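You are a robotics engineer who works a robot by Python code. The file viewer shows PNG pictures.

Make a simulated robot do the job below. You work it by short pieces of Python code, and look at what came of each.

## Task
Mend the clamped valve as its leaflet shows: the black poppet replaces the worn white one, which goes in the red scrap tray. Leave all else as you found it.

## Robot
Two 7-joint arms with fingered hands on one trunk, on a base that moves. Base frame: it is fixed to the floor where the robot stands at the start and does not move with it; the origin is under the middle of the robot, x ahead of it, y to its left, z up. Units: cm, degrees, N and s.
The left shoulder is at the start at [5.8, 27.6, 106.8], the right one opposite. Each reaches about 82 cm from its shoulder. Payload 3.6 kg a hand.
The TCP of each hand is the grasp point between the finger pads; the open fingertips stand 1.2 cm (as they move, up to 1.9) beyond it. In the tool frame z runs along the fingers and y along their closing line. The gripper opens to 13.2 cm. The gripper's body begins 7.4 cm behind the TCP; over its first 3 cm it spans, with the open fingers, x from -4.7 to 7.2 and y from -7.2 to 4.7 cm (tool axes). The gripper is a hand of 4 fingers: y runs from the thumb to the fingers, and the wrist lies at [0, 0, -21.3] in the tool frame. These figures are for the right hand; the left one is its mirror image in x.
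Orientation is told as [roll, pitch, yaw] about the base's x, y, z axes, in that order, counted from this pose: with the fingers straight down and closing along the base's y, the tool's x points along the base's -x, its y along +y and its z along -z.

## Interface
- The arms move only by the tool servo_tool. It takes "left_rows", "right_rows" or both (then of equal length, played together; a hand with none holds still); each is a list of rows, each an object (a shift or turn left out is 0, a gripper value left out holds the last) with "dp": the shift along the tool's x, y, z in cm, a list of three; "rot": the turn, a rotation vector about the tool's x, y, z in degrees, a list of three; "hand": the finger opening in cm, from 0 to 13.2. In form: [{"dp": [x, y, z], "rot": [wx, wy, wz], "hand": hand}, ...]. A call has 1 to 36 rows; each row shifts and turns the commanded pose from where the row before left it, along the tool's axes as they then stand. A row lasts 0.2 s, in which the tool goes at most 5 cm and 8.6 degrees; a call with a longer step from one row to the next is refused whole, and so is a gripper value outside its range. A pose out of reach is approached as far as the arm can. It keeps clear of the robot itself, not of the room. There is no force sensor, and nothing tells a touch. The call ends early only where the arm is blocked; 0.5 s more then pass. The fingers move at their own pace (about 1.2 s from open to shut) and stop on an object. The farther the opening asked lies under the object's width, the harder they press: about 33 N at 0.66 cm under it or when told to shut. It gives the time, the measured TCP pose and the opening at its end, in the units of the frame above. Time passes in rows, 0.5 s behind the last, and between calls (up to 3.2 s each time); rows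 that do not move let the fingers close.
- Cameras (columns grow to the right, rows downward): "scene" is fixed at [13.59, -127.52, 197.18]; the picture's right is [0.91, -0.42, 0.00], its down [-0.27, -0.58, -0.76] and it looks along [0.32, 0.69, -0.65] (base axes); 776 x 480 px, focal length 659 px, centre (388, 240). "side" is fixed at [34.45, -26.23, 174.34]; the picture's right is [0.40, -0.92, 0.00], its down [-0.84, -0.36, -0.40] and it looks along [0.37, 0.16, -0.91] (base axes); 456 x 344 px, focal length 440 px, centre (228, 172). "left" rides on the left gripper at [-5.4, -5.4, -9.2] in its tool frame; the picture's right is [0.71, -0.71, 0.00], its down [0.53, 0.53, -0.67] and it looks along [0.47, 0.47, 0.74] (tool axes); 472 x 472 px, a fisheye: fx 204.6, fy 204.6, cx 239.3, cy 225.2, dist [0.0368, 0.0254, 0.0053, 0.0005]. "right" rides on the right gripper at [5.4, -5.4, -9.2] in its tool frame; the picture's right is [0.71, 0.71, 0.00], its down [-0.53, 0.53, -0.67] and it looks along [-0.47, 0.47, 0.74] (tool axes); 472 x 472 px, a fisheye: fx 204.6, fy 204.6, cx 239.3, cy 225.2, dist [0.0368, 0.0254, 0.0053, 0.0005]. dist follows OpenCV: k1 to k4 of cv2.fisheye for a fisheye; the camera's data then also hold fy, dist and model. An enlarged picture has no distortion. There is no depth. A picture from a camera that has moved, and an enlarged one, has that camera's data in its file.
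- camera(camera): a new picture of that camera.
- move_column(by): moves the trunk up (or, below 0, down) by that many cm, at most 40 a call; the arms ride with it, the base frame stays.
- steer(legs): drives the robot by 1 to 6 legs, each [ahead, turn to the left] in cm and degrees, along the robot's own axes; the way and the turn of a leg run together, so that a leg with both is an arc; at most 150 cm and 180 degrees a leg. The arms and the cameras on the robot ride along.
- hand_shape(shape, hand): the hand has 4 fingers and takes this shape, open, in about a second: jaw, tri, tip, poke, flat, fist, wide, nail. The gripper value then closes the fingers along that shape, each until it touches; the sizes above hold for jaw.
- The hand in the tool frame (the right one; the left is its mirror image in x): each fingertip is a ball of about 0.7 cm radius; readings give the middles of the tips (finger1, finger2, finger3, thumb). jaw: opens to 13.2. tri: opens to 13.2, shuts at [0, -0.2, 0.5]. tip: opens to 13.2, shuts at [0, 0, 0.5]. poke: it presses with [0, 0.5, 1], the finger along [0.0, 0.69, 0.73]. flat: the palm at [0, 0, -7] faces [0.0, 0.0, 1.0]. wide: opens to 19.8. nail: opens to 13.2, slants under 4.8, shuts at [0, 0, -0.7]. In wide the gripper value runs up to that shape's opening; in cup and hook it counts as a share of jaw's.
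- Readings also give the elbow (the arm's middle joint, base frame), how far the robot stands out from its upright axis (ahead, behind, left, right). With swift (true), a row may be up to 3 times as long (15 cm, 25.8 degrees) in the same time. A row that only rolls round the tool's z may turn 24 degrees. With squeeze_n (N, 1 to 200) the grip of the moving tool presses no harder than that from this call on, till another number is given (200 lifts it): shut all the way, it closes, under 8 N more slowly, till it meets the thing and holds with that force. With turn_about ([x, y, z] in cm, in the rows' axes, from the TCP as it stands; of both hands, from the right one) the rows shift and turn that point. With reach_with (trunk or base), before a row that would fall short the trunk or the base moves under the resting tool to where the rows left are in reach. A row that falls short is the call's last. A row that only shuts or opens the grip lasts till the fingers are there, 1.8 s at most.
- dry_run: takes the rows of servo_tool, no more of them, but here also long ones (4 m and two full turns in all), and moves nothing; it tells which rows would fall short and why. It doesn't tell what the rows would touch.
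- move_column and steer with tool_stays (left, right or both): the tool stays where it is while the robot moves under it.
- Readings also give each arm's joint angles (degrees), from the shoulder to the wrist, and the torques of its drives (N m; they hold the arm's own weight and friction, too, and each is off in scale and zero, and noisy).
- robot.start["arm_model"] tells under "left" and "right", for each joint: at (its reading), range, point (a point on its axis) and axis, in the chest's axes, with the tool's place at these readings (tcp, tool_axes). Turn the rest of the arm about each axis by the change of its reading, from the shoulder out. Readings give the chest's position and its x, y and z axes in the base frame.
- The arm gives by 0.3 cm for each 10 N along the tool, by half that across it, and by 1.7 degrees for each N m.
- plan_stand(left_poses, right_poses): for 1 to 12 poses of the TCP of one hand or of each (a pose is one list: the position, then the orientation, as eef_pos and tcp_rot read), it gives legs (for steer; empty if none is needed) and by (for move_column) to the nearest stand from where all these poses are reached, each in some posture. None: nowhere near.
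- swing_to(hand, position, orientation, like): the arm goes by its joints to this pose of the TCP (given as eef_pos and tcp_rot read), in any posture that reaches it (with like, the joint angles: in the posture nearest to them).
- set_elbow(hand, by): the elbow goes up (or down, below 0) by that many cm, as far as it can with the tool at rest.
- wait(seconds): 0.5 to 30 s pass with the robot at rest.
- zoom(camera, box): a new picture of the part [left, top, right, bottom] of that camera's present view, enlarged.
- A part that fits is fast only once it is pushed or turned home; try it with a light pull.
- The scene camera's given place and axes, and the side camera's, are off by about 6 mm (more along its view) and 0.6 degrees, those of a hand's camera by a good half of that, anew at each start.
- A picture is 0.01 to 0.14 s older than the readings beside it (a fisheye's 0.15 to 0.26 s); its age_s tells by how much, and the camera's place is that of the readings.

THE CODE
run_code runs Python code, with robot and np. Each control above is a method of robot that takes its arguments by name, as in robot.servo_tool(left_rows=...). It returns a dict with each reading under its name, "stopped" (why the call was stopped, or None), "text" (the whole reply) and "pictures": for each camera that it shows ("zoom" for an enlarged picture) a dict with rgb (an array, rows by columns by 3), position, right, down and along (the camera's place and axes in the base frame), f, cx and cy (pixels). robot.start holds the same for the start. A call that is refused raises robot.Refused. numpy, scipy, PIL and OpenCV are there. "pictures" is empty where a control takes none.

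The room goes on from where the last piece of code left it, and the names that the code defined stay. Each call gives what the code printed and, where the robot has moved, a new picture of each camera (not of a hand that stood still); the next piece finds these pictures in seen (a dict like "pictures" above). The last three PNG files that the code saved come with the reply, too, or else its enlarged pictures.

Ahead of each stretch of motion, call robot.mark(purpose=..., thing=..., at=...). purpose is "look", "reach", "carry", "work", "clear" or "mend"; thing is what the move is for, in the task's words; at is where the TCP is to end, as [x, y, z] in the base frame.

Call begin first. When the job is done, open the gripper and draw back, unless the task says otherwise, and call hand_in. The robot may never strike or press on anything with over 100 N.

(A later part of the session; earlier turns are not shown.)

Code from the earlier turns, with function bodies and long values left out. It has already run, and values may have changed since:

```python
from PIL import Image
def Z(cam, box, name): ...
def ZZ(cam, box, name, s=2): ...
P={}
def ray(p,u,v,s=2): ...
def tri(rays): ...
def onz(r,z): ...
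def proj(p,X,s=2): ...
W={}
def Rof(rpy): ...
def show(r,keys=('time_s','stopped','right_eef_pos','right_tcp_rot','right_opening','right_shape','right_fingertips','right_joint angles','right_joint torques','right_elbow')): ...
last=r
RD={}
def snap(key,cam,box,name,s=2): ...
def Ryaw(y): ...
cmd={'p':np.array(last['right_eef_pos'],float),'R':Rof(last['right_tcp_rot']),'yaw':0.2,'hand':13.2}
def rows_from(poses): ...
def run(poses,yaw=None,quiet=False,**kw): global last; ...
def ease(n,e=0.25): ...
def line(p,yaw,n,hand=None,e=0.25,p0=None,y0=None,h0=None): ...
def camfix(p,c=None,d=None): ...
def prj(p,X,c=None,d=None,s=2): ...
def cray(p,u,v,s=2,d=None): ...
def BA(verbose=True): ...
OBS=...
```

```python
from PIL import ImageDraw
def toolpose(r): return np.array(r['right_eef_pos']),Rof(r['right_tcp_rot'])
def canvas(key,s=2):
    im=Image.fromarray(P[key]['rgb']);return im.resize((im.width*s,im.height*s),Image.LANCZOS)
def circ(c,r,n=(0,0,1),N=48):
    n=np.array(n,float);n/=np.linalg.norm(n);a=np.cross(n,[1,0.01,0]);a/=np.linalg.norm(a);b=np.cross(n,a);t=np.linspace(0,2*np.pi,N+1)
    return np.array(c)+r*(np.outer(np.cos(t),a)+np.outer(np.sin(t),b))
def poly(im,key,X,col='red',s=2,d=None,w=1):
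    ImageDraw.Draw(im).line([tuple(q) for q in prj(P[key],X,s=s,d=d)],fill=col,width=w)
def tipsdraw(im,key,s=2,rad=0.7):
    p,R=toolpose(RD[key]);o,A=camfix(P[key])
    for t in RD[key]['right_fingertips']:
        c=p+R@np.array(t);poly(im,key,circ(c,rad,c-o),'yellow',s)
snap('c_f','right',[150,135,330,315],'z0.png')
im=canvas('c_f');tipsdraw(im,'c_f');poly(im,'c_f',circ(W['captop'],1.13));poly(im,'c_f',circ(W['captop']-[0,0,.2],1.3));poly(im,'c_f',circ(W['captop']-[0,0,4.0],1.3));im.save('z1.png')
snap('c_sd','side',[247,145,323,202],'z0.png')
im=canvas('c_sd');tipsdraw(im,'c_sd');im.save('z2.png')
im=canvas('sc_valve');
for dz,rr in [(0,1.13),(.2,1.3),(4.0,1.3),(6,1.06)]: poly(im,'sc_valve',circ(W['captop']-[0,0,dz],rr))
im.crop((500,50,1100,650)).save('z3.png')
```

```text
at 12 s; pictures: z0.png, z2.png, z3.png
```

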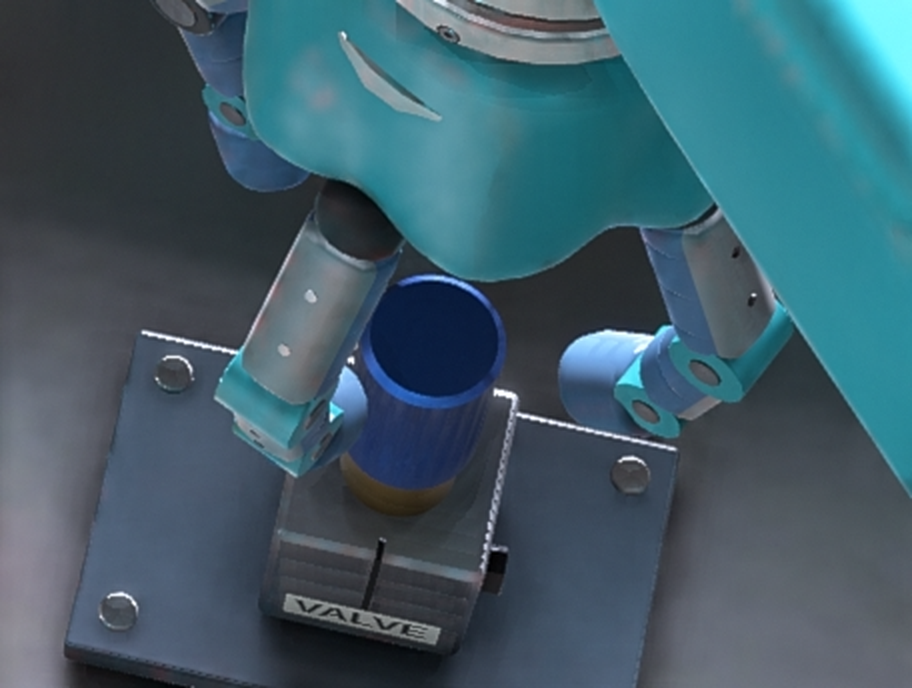

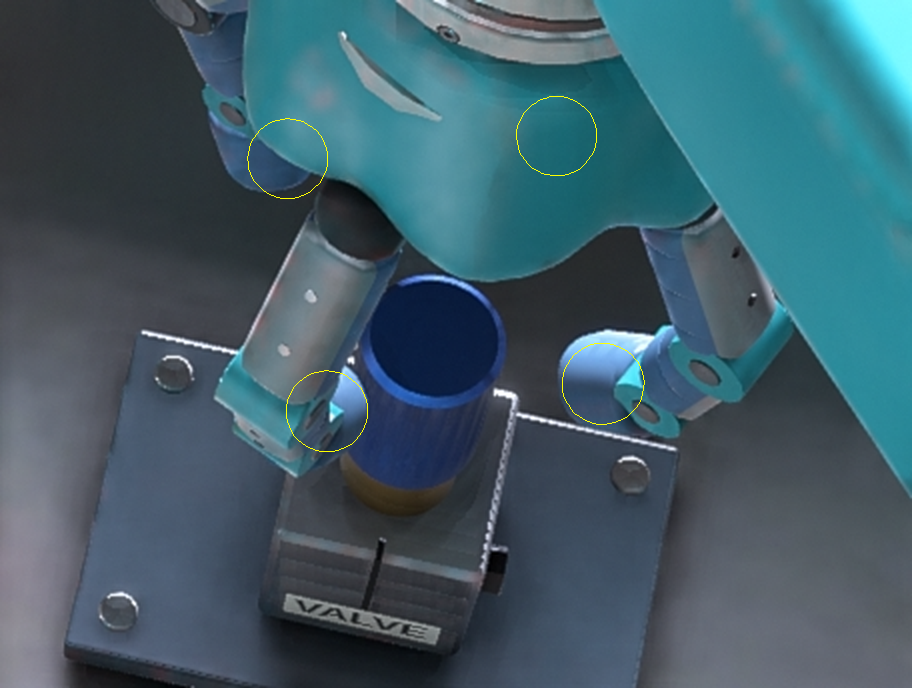

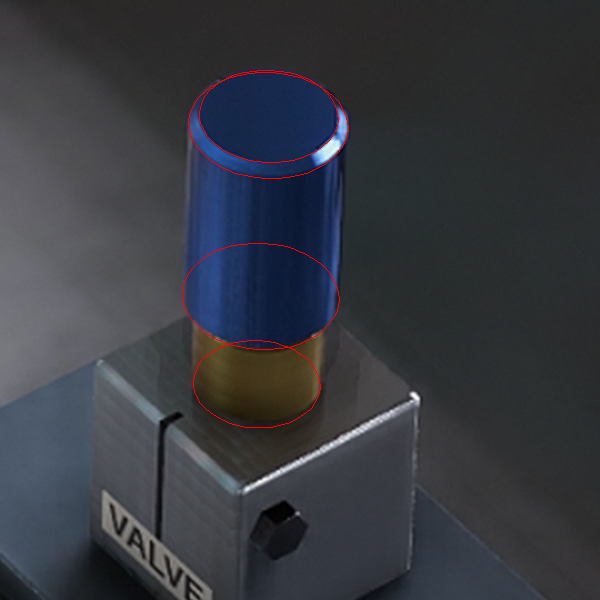

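View /workdir/runs/start0/z1.png

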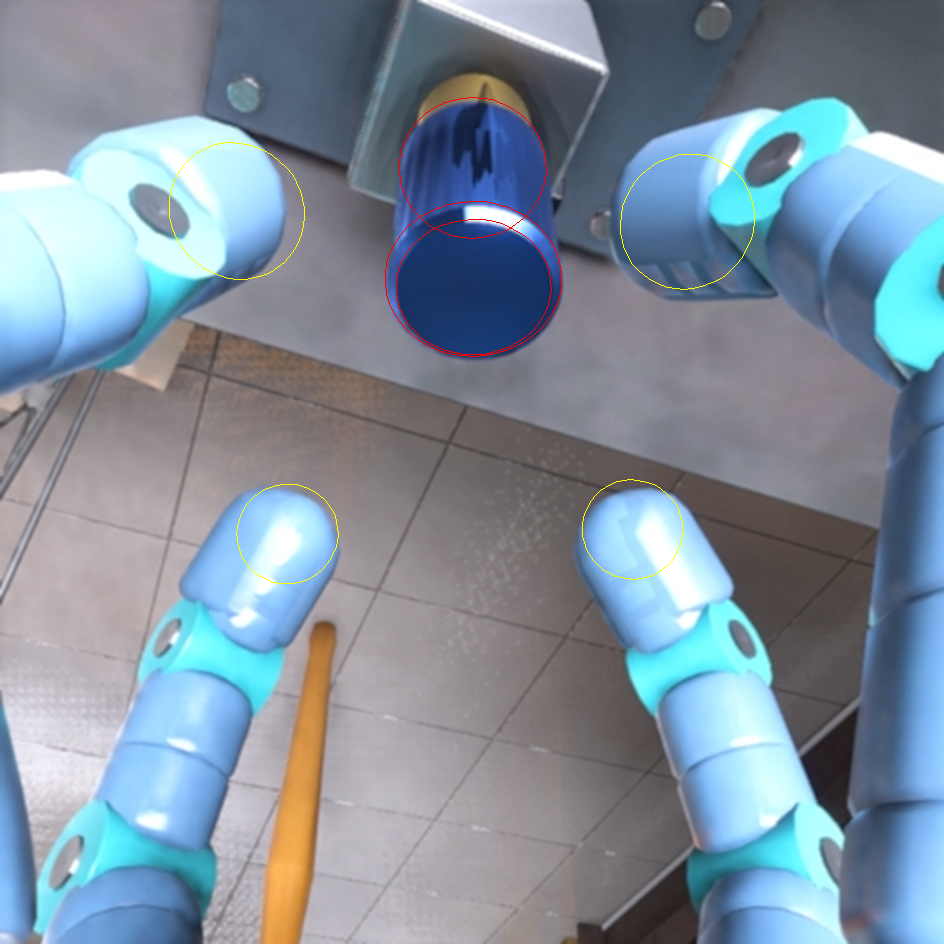

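```python
robot.mark(purpose='reach',thing='blue valve cap',at=[73.7,-22.2,87.8])
ps=line([73.74,-22.18,87.85],-198,5,3.8)
ps+=[(ps[-1][0],ps[-1][1],0.0)]
r=run(ps,yaw=-198)
def tipsW(r):
    p,R=toolpose(r);return np.array([p+R@np.array(t) for t in r['right_fingertips']])
print(tipsW(r),tipsW(r).mean(0))
```

```text
time_s : 14.4
stopped : None
right_eef_pos : [73.88, -22.03, 87.87]
right_tcp_rot : [0.2, 0.1, 161.9]
right_opening : 2.11
right_shape : jaw
right_fingertips : [[1.4, 0.06, 0.42], [0.04, 1.93, 0.53], [-1.64, 0.0, 0.52], [-0.01, -1.33, 0.29]]
right_joint angles : [56.7, 44.2, -51.3, 94.9, 69.6, -97.1, 162.7]
right_joint torques : [13.52, 6.78, 5.29, 1.27, 0.33, -0.59, -0.2]
right_elbow : [54.71, -43.84, 106.79]
cmd [ 73.74 -22.18  87.85] -198 err [0.14 0.15 0.02] [-0.22 -0.03 -0.1 ]
[[ 75.19 -22.52  87.45]
 [ 73.32 -23.88  87.35]
 [ 72.32 -21.52  87.35]
 [ 74.28 -20.76  87.58]] [ 73.78 -22.17  87.43]
at 14 s; pictures: scene, right, side
```

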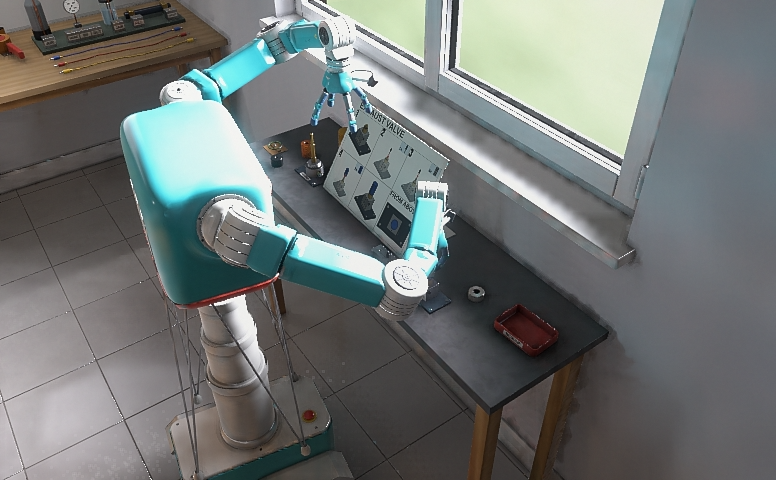

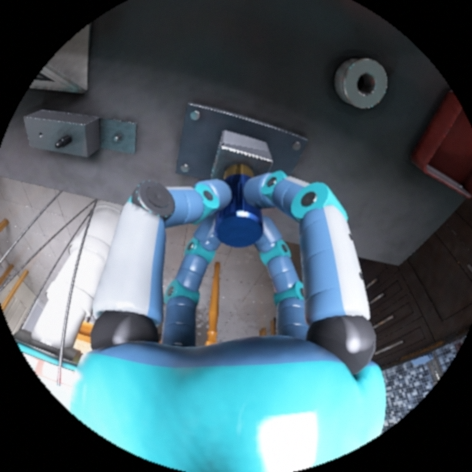

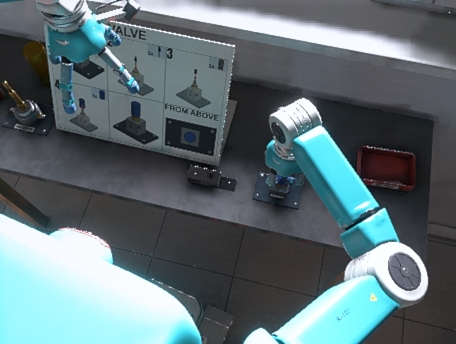

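```python
def capdraw(im,key,top,d=None):
    poly(im,key,circ(top,1.13),d=d);poly(im,key,circ(top-[0,0,.2],1.3),d=d);poly(im,key,circ(top-[0,0,4.0],1.3),d=d)
def zoomonly(key,cam,box):
    p=robot.zoom(camera=cam,box=box)['pictures']['zoom'];p['cam']=cam;P[key]=p;RD[key]=last;return p
zoomonly('d_f','right',[180,140,300,260])
im=canvas('d_f');tipsdraw(im,'d_f');capdraw(im,'d_f',W['captop']);im.save('z1.png')
zoomonly('d_v','right',[170,85,315,200]);canvas('d_v').save('z2.png')
zoomonly('d_sd','side',[247,152,323,209]);im=canvas('d_sd');im.save('z3.png')
```

```text
at 14 s; pictures: z1.png, z2.png, z3.png
```

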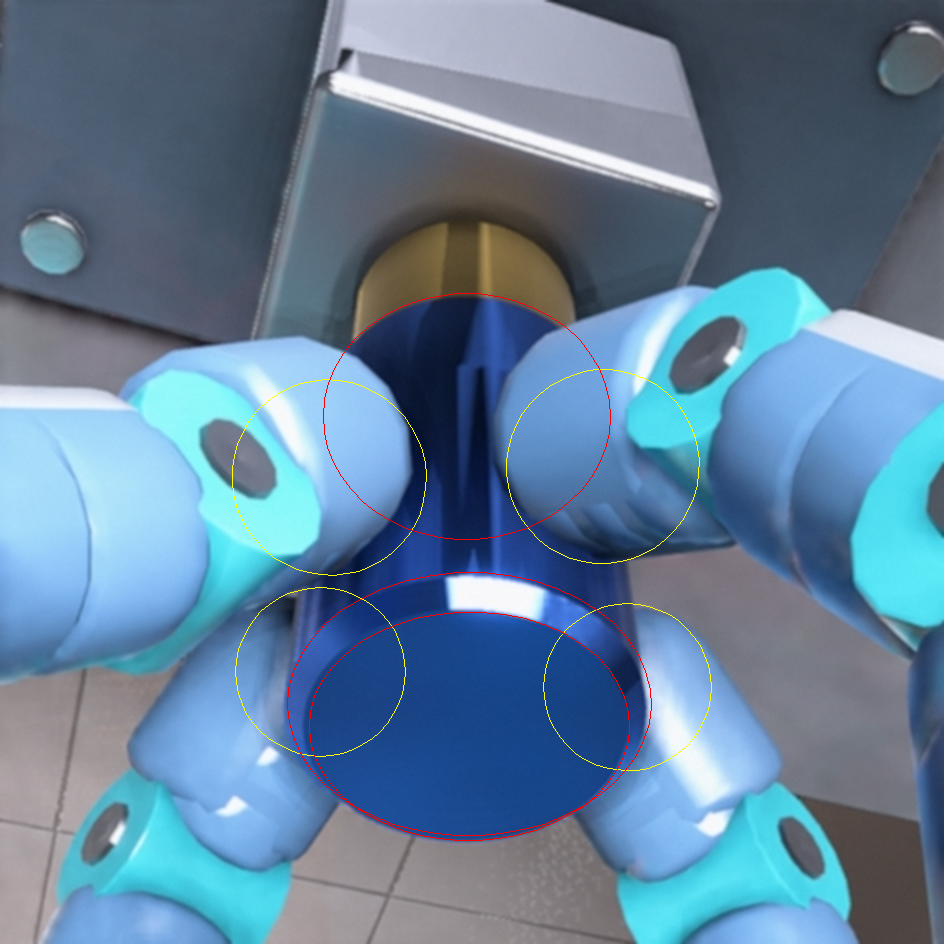

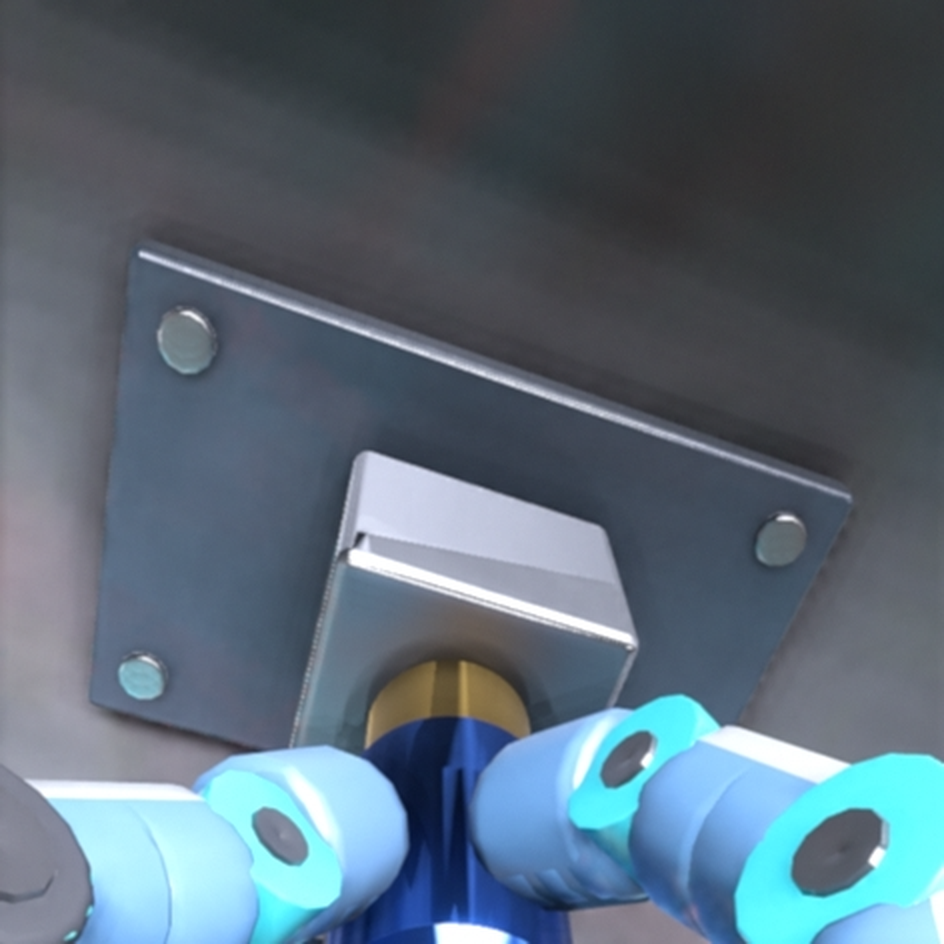

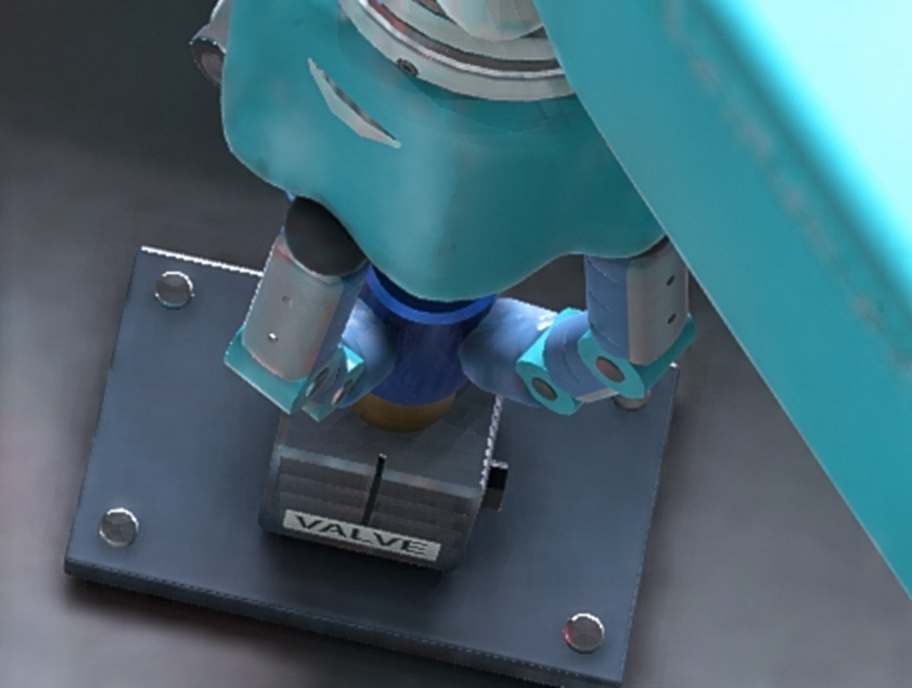

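```python
robot.mark(purpose='work',thing='blue valve cap (unscrew)',at=[73.7,-22.2,87.9])
def roll(yaw,n,e=0.25):
    return line(cmd['p'],yaw,n,None,e)
r=run(roll(-38,11),yaw=-38)
zoomonly('e_f','right',[180,140,300,260])
im=canvas('e_f');tipsdraw(im,'e_f');capdraw(im,'e_f',W['captop']);im.save('z1.png')
zoomonly('e_v','right',[170,85,315,200]);canvas('e_v').save('z2.png')
```

```text
time_s : 17.1
stopped : None
right_eef_pos : [73.44, -22.53, 87.81]
right_tcp_rot : [-0.1, 0.0, -38.5]
right_opening : 2.11
right_shape : jaw
right_fingertips : [[1.48, 0.05, 0.3], [0.04, 1.93, 0.53], [-1.6, -0.07, 0.38], [-0.01, -1.33, 0.29]]
right_joint angles : [65.0, 50.1, -64.8, 96.2, 78.3, -87.5, 5.9]
right_joint torques : [14.9, 4.68, 7.06, 0.21, -0.32, 1.76, -0.2]
right_elbow : [55.62, -44.96, 110.9]
cmd [ 73.74 -22.18  87.85] -38 err [-0.3  -0.35 -0.04] [-0.08  0.06 -0.5 ]
at 17 s; pictures: scene, right, side, z1.png, z2.png
```

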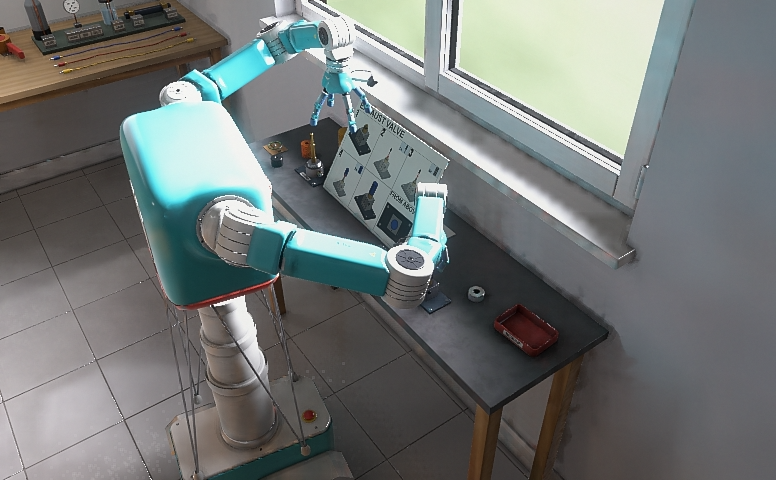

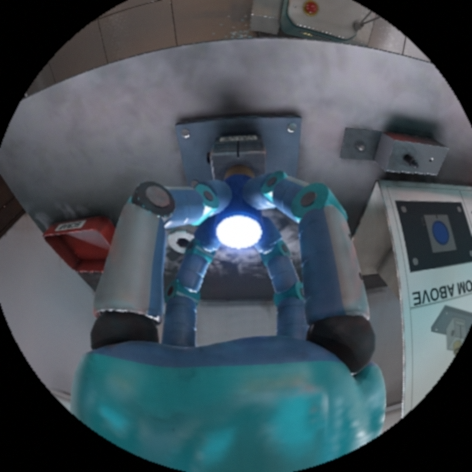

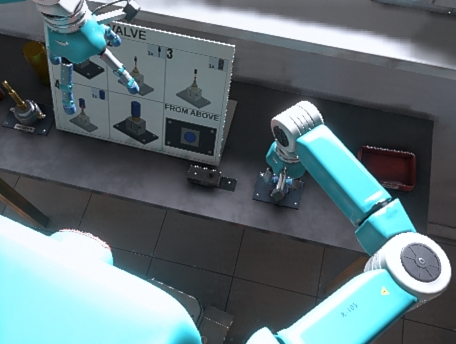

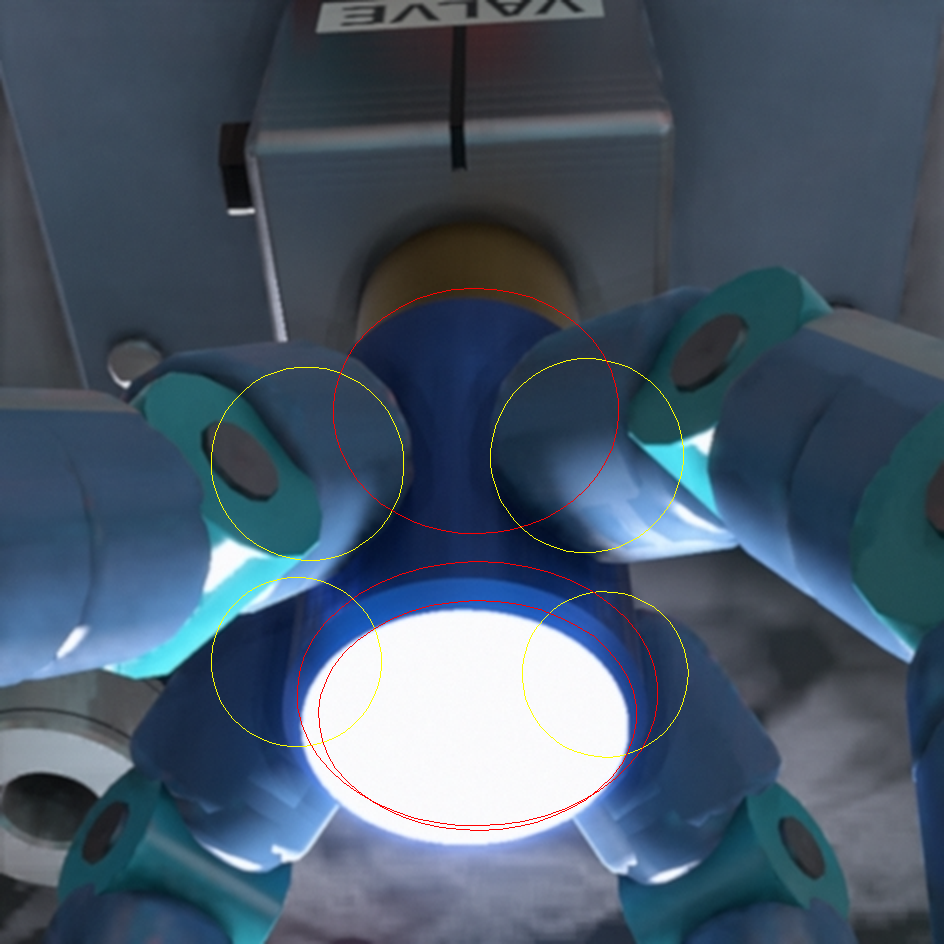

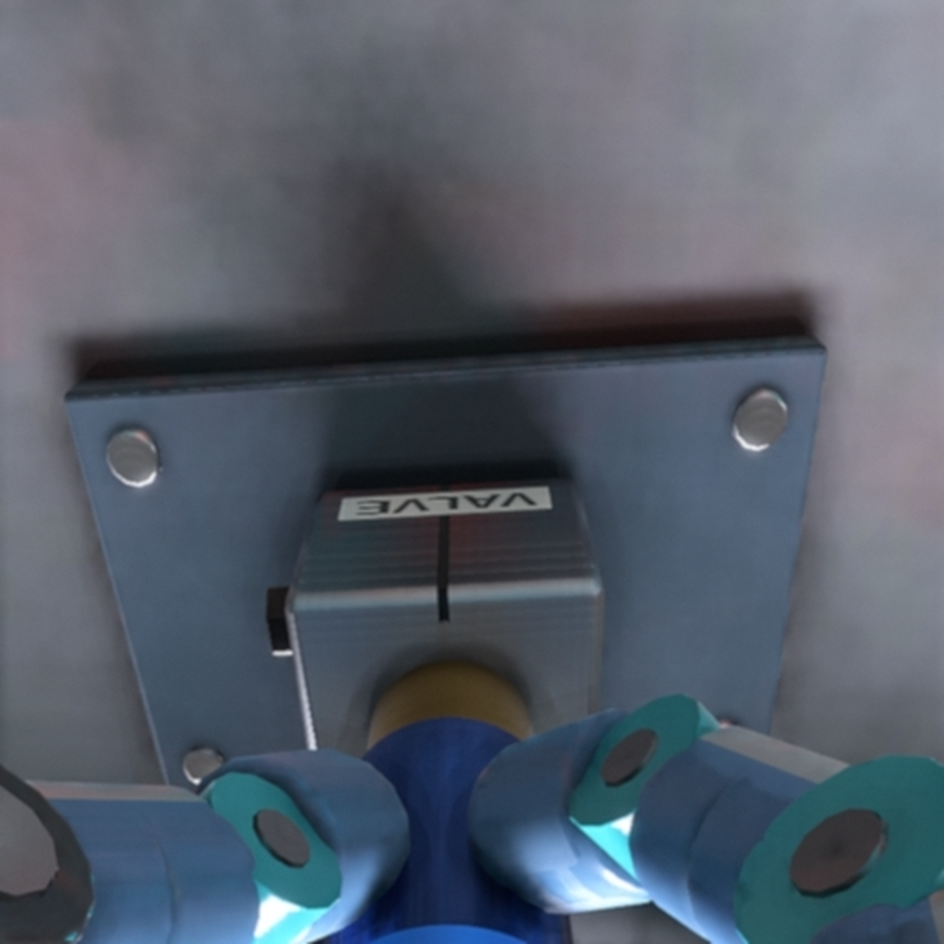

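```python
for k in ['d_f','e_f']:
    a=P[k]['rgb'].astype(float)
    print(k,P[k]['f'],P[k]['cx'],P[k]['cy'])
a=np.hstack([P[k]['rgb'][95:175,170:300] for k in ['d_f','e_f']])
Image.fromarray(a).resize((a.shape[1]*6,a.shape[0]*6),Image.BICUBIC).save('z1.png')
for k,c in [('d_f',228),('e_f',230)]:
    a=P[k]['rgb'][:,c-3:c+4].astype(float).mean(1)
    print(k);print([(i,a[i].round().astype(int).tolist()) for i in list(range(107,116))+list(range(143,153))])
OBS+=[('d_v','boltBL',187,343,2),('d_v','boltBR',781,542,2),('d_v','boltFL',141,678,2),('d_v','plateBL',137,251,3),('d_v','plateBR',853,497,3),('d_v','plateFL',89,701,3),('d_f','captop',468,730,3),
('e_v','boltFR',133,457,2),('e_v','boltFL',761,419,2),('e_v','plateFR',65,399,3),('e_v','plateFL',828,349,3),('e_v','boltBR',203,766,3),('c_sd','boltFL',118,609,2),('c_sd','boltBL',174,372,2)]
P['c_sd']['cam']='side'
BA()
```

```text
d_f 743.9 233.0 337.9
e_f 743.9 233.0 337.9
d_f
[(107, [55, 48, 41]), (108, [52, 46, 39]), (109, [51, 44, 36]), (110, [53, 44, 34]), (111, [56, 47, 32]), (112, [60, 50, 33]), (113, [65, 54, 35]), (114, [68, 57, 36]), (115, [73, 62, 39]), (143, [80, 68, 43]), (144, [81, 68, 42]), (145, [79, 68, 43]), (146, [79, 67, 47]), (147, [72, 64, 53]), (148, [49, 47, 52]), (149, [27, 32, 51]), (150, [19, 30, 56]), (151, [18, 30, 59]), (152, [17, 29, 59])]
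e_f
[(107, [30, 31, 31]), (108, [29, 29, 29]), (109, [28, 28, 26]), (110, [29, 26, 22]), (111, [29, 24, 17]), (112, [31, 25, 14]), (113, [35, 27, 14]), (114, [37, 29, 15]), (115, [41, 32, 17]), (143, [53, 42, 22]), (144, [54, 42, 23]), (145, [53, 43, 23]), (146, [53, 43, 25]), (147, [52, 43, 32]), (148, [48, 43, 45]), (149, [39, 42, 60]), (150, [32, 42, 70]), (151, [28, 41, 76]), (152, [27, 42, 78])]
rms 0.5232380960862708
scene [ 0.06  0.07  0.47  0.56 -0.11  0.38] [0.37 0.4  0.53 0.14 0.13 0.15]
side [-0.2  -0.15 -1.32 -0.01  0.15 -0.06] [0.31 0.32 0.4  0.18 0.17 0.14]
right [ 0.13  0.07  0.65 -0.29  0.13 -0.17] [0.04 0.21 0.24 0.1  0.1  0.11]
a [-0.04 -0.01  0.03  0.    0.06 -0.05]
b [ 0.03 -0.05 -0.02 -0.1  -0.02 -0.04]
c [-0.    0.04 -0.02  0.05 -0.01  0.24]
d [ 0.01 -0.    0.02 -0.   -0.01 -0.02]
e [-0.    0.01 -0.01  0.02  0.   -0.  ]
r [ 0.    0.    0.    0.01 -0.02  0.01]
boltBL [ 75.45 -17.25  79.12] [0.03 0.03 0.34]
boltBR [ 77.01 -26.31  79.16] [0.03 0.03 0.33]
boltFL [ 70.33 -18.12  79.09] [0.03 0.03 0.33]
boltFR [ 71.92 -27.19  79.12] [0.03 0.03 0.33]
captop [ 73.68 -22.21  88.97] [0.02 0.02 0.32]
hBL [70.63 -0.87 80.58] [0.06 0.09 0.34]
hBR [71.87 -8.25 80.65] [0.04 0.06 0.34]
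hFL [67.53 -1.41 80.59] [0.06 0.08 0.34]
hFR [68.78 -8.79 80.67] [0.04 0.05 0.34]
hole [69.37 -3.07 80.61] [0.06 0.07 0.34]
hpBR [ 72.56 -12.22  78.34] [0.04 0.05 0.34]
hpFR [ 69.44 -12.79  78.36] [0.04 0.04 0.34]
pegtop [ 70.72 -10.8   79.11] [0.04 0.05 0.34]
plateBL [ 76.13 -16.3   78.89] [0.03 0.03 0.34]
plateBR [ 77.99 -26.98  78.93] [0.03 0.03 0.34]
plateFL [ 69.35 -17.44  78.87] [0.03 0.03 0.33]
plateFR [ 71.27 -28.15  78.94] [0.03 0.03 0.33]
poptop [70.01 -6.53 82.22] [0.05 0.06 0.33]
ring [ 84.77 -27.75  80.26] [0.05 0.04 0.34]
big ('a_h', 'poptop', 494, 642, 2.5) [0.94 2.32]
at 17 s; pictures: z1.png
```

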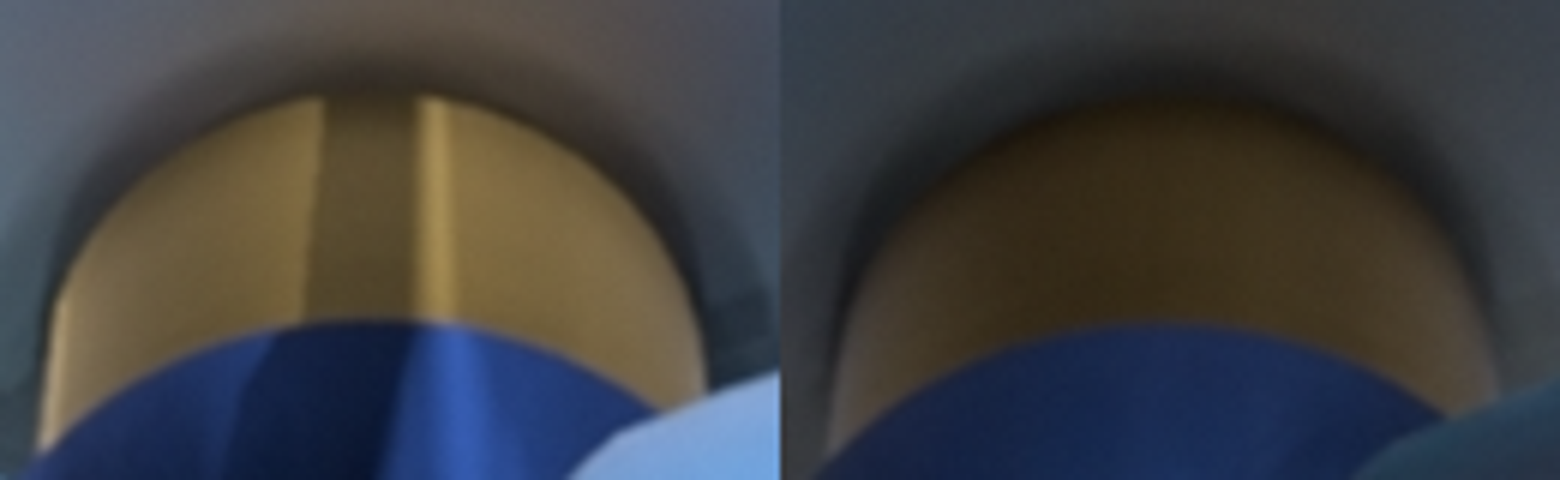

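```python
AX=W['captop'][:2].copy()
def screw(yaw,n,off,dz=0,e=0.2,bias=(0.06,0.04)):
    y0=cmd['yaw'];p0=cmd['p'].copy();out=[]
    def pos(y): return np.r_[AX+np.array(bias),0]-Ryaw(y)@np.array([off[0],off[1],0])
    d0=p0-pos(y0);d0[2]=0
    for i,s in enumerate(ease(n,e)):
        y=y0+(yaw-y0)*s;q=pos(y)+d0*max(0,1-(i+1)/2);q[2]=p0[2]+dz*s
        out.append((q,Ryaw(y),None))
    return out
ps=screw(128,11,(-0.06,0.31),dz=0.08)
print(robot.dry_run(right_rows=rows_from(ps))['text'])
r=run(ps,yaw=128,swift=True)
zoomonly('f_f','right',[180,140,300,260])
im=canvas('f_f');capdraw(im,'f_f',W['captop']);poly(im,'f_f',circ(W['captop']-[0,0,5.85],1.08),'lime');im.save('z1.png')
zoomonly('f_v','right',[170,85,315,200]);canvas('f_v').save('z2.png')
```

```text
every row is in reach
right fingertips at the last pose, as now bent (base frame): [[74.9, -23.2, 87.6], [72.4, -23.1, 87.5], [73.0, -20.7, 87.6], [75.0, -21.2, 87.7]]
time_s : 19.8
stopped : None
right_eef_pos : [73.9, -22.14, 87.75]
right_tcp_rot : [0.5, 0.2, 128.0]
right_opening : 2.09
right_shape : jaw
right_fingertips : [[1.48, 0.05, 0.3], [0.04, 1.93, 0.53], [-1.6, -0.07, 0.38], [-0.01, -1.33, 0.29]]
right_joint angles : [70.3, 50.6, -72.2, 94.7, 82.1, -82.8, -160.1]
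right_joint torques : [14.57, 5.02, 6.52, 0.79, 0.34, 0.66, -0.25]
right_elbow : [56.63, -44.54, 113.63]
cmd [ 74.02 -22.03  87.93] 128 err [-0.12 -0.11 -0.18] [-0.47  0.27 -0.  ]
at 20 s; pictures: scene, right, side, z1.png, z2.png
```

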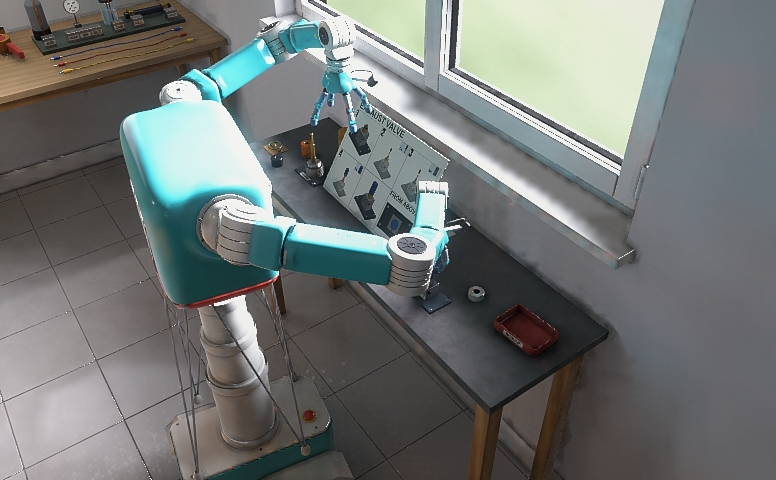

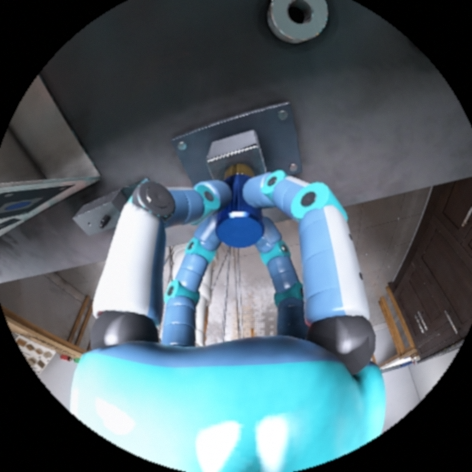

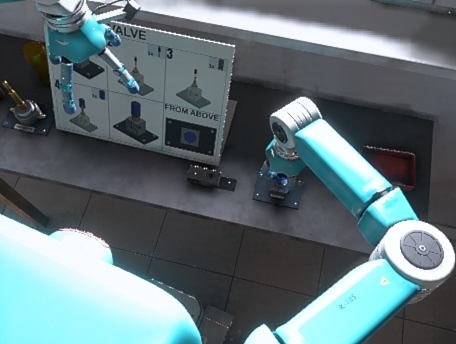

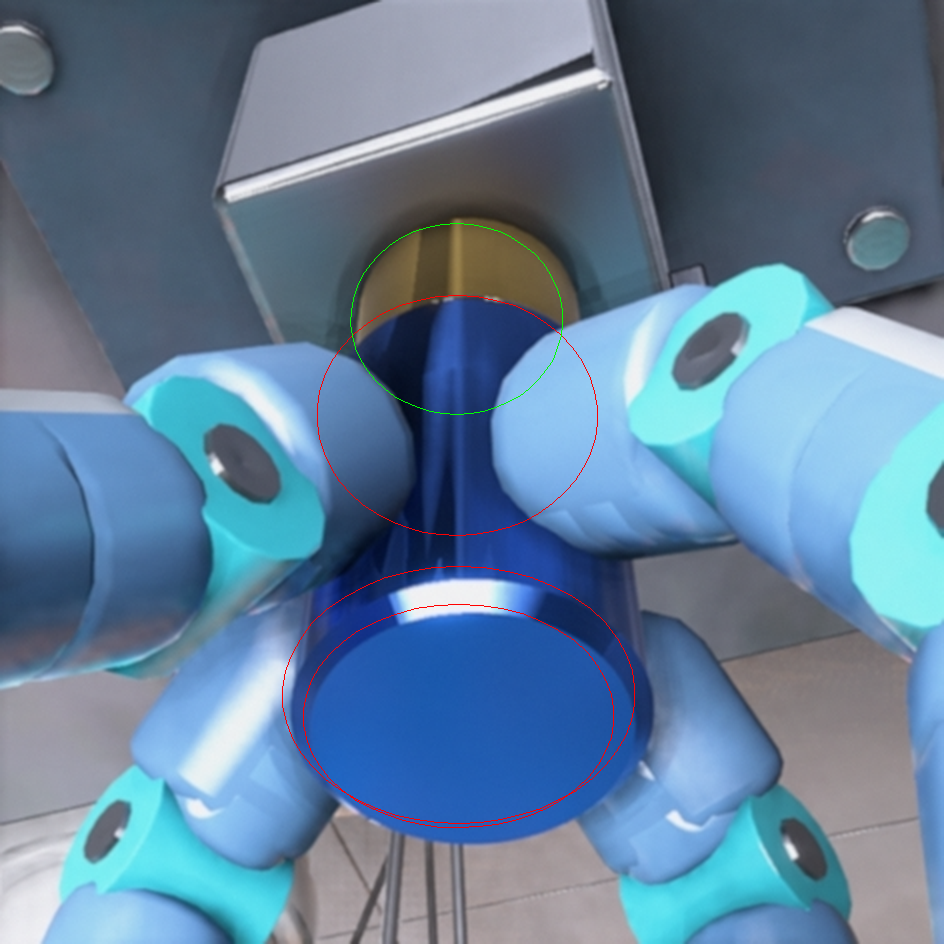

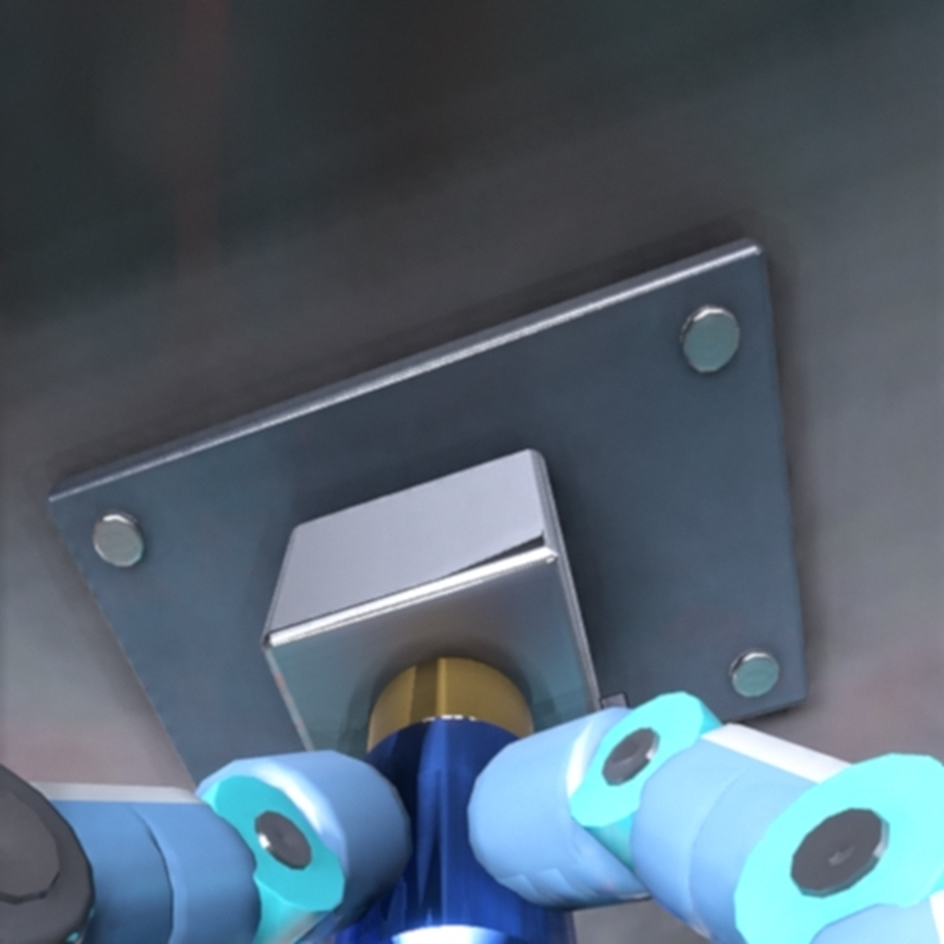

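```python
OBS+=[('f_v','boltBL',118,541,2),('f_v','boltBR',710,341,2),('f_v','boltFR',755,676,2),('f_v','plateBL',48,498,3),('f_v','plateBR',763,249,3),('f_v','plateFR',807,699,3)]
robot.mark(purpose='work',thing='blue valve cap (regrip to unscrew)',at=[73.7,-22.2,87.9])
c=np.r_[AX+[0.05,0.04],87.95]
ps=[(cmd['p'].copy(),cmd['R'].copy(),4.0)]
l=line(c,-200,16,None,e=0.15)
ps+=[(p,R,4.0 if i<13 else 3.4) for i,(p,R,h) in enumerate(l)]
r=run(ps,yaw=-200,swift=True)
zoomonly('g_f','right',[180,140,300,260])
im=canvas('g_f');tipsdraw(im,'g_f');capdraw(im,'g_f',W['captop']);poly(im,'g_f',circ(W['captop']-[0,0,5.85],1.08),'lime');im.save('z1.png')
zoomonly('g_v','right',[170,85,315,200]);canvas('g_v').save('z2.png')
```

```text
time_s : 24.5
stopped : None
right_eef_pos : [73.72, -22.1, 87.84]
right_tcp_rot : [0.3, 0.3, 159.7]
right_opening : 3.44
right_shape : jaw
right_fingertips : [[2.47, 0.01, 0.62], [-0.01, 2.47, 0.59], [-2.38, 0.0, 0.67], [-0.02, -2.52, 0.65]]
right_joint angles : [56.7, 44.3, -50.9, 95.2, 69.6, -97.7, 165.0]
right_joint torques : [12.77, 6.91, 4.99, 1.32, -0.09, 0.13, -0.25]
right_elbow : [54.95, -43.72, 106.73]
cmd [ 73.73 -22.17  87.95] -200 err [-0.01  0.07 -0.11] [-0.38 -0.18 -0.3 ]
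at 24 s; pictures: scene, right, side, z1.png, z2.png
```

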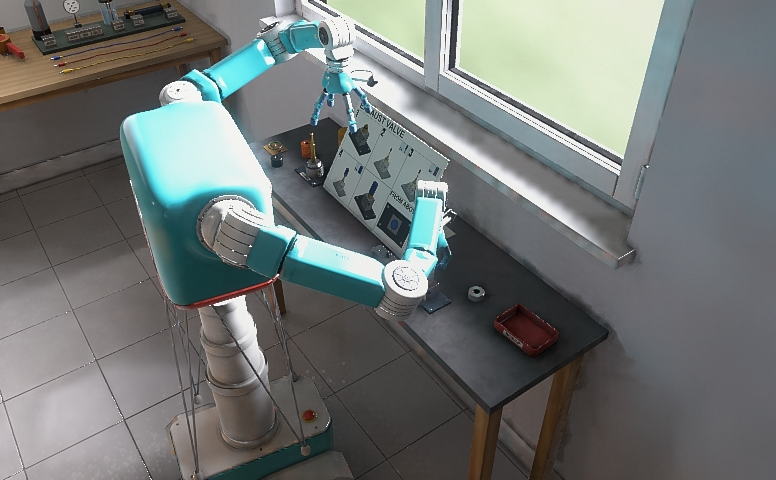

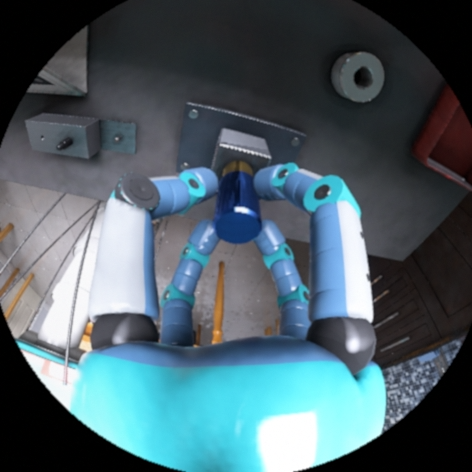

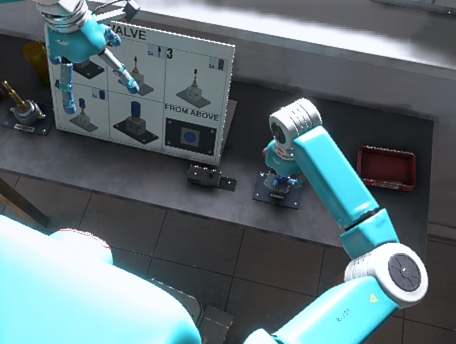

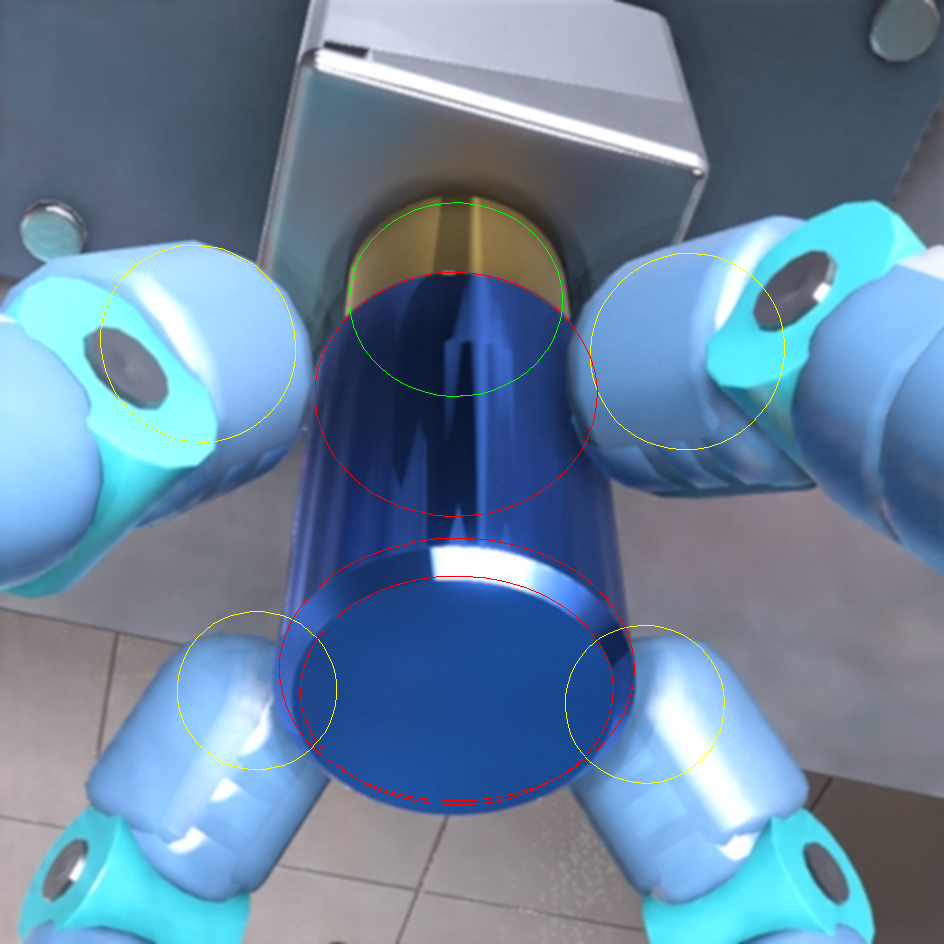

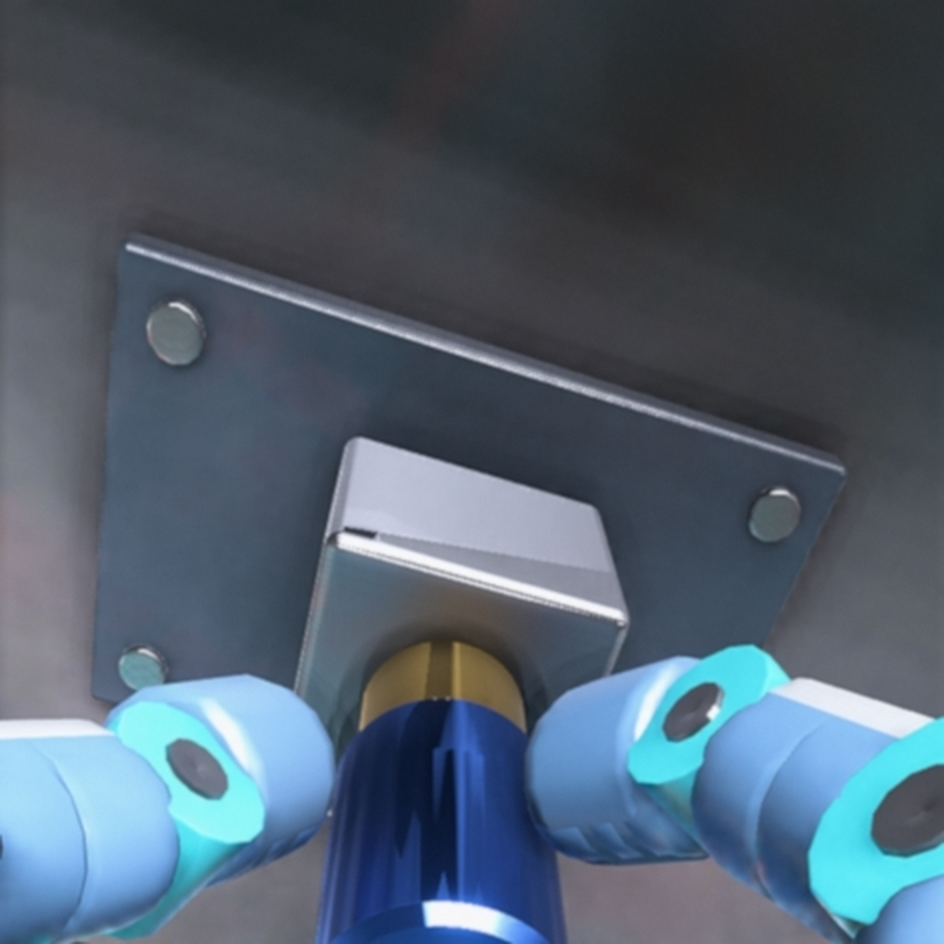

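```python
OBS+=[('g_v','boltBL',176,335,2),('g_v','boltBR',774,517,2),('g_v','boltFL',141,669,2.5),('g_v','plateBL',125,244,3),('g_v','plateBR',847,470,3),('g_v','plateFL',90,694,3)]
robot.mark(purpose='work',thing='blue valve cap (unscrew)',at=[73.7,-22.2,88.1])
r=run([(cmd['p'].copy(),cmd['R'].copy(),0.0)],squeeze_n=15)
zoomonly('h_f','right',[180,140,300,260])
im=canvas('h_f');tipsdraw(im,'h_f');capdraw(im,'h_f',W['captop']+[0,0,.1]);im.save('z1.png')
```

```text
time_s : 26.1
stopped : None
right_eef_pos : [73.79, -22.19, 87.84]
right_tcp_rot : [0.5, 0.3, 160.0]
right_opening : 1.98
right_shape : jaw
right_fingertips : [[1.6, 0.06, 0.47], [-0.04, 1.77, 0.47], [-1.73, -0.01, 0.45], [0.02, -1.5, 0.49]]
right_joint angles : [56.6, 44.4, -51.0, 95.4, 69.6, -97.7, 164.9]
right_joint torques : [14.72, 6.91, 6.3, 1.91, 0.1, 0.14, -0.14]
right_elbow : [54.66, -43.66, 106.69]
cmd [ 73.73 -22.17  87.95] -200 err [ 0.06 -0.02 -0.11] [-0.57 -0.11 -0.  ]
at 26 s; pictures: scene, right, side, z1.png
```

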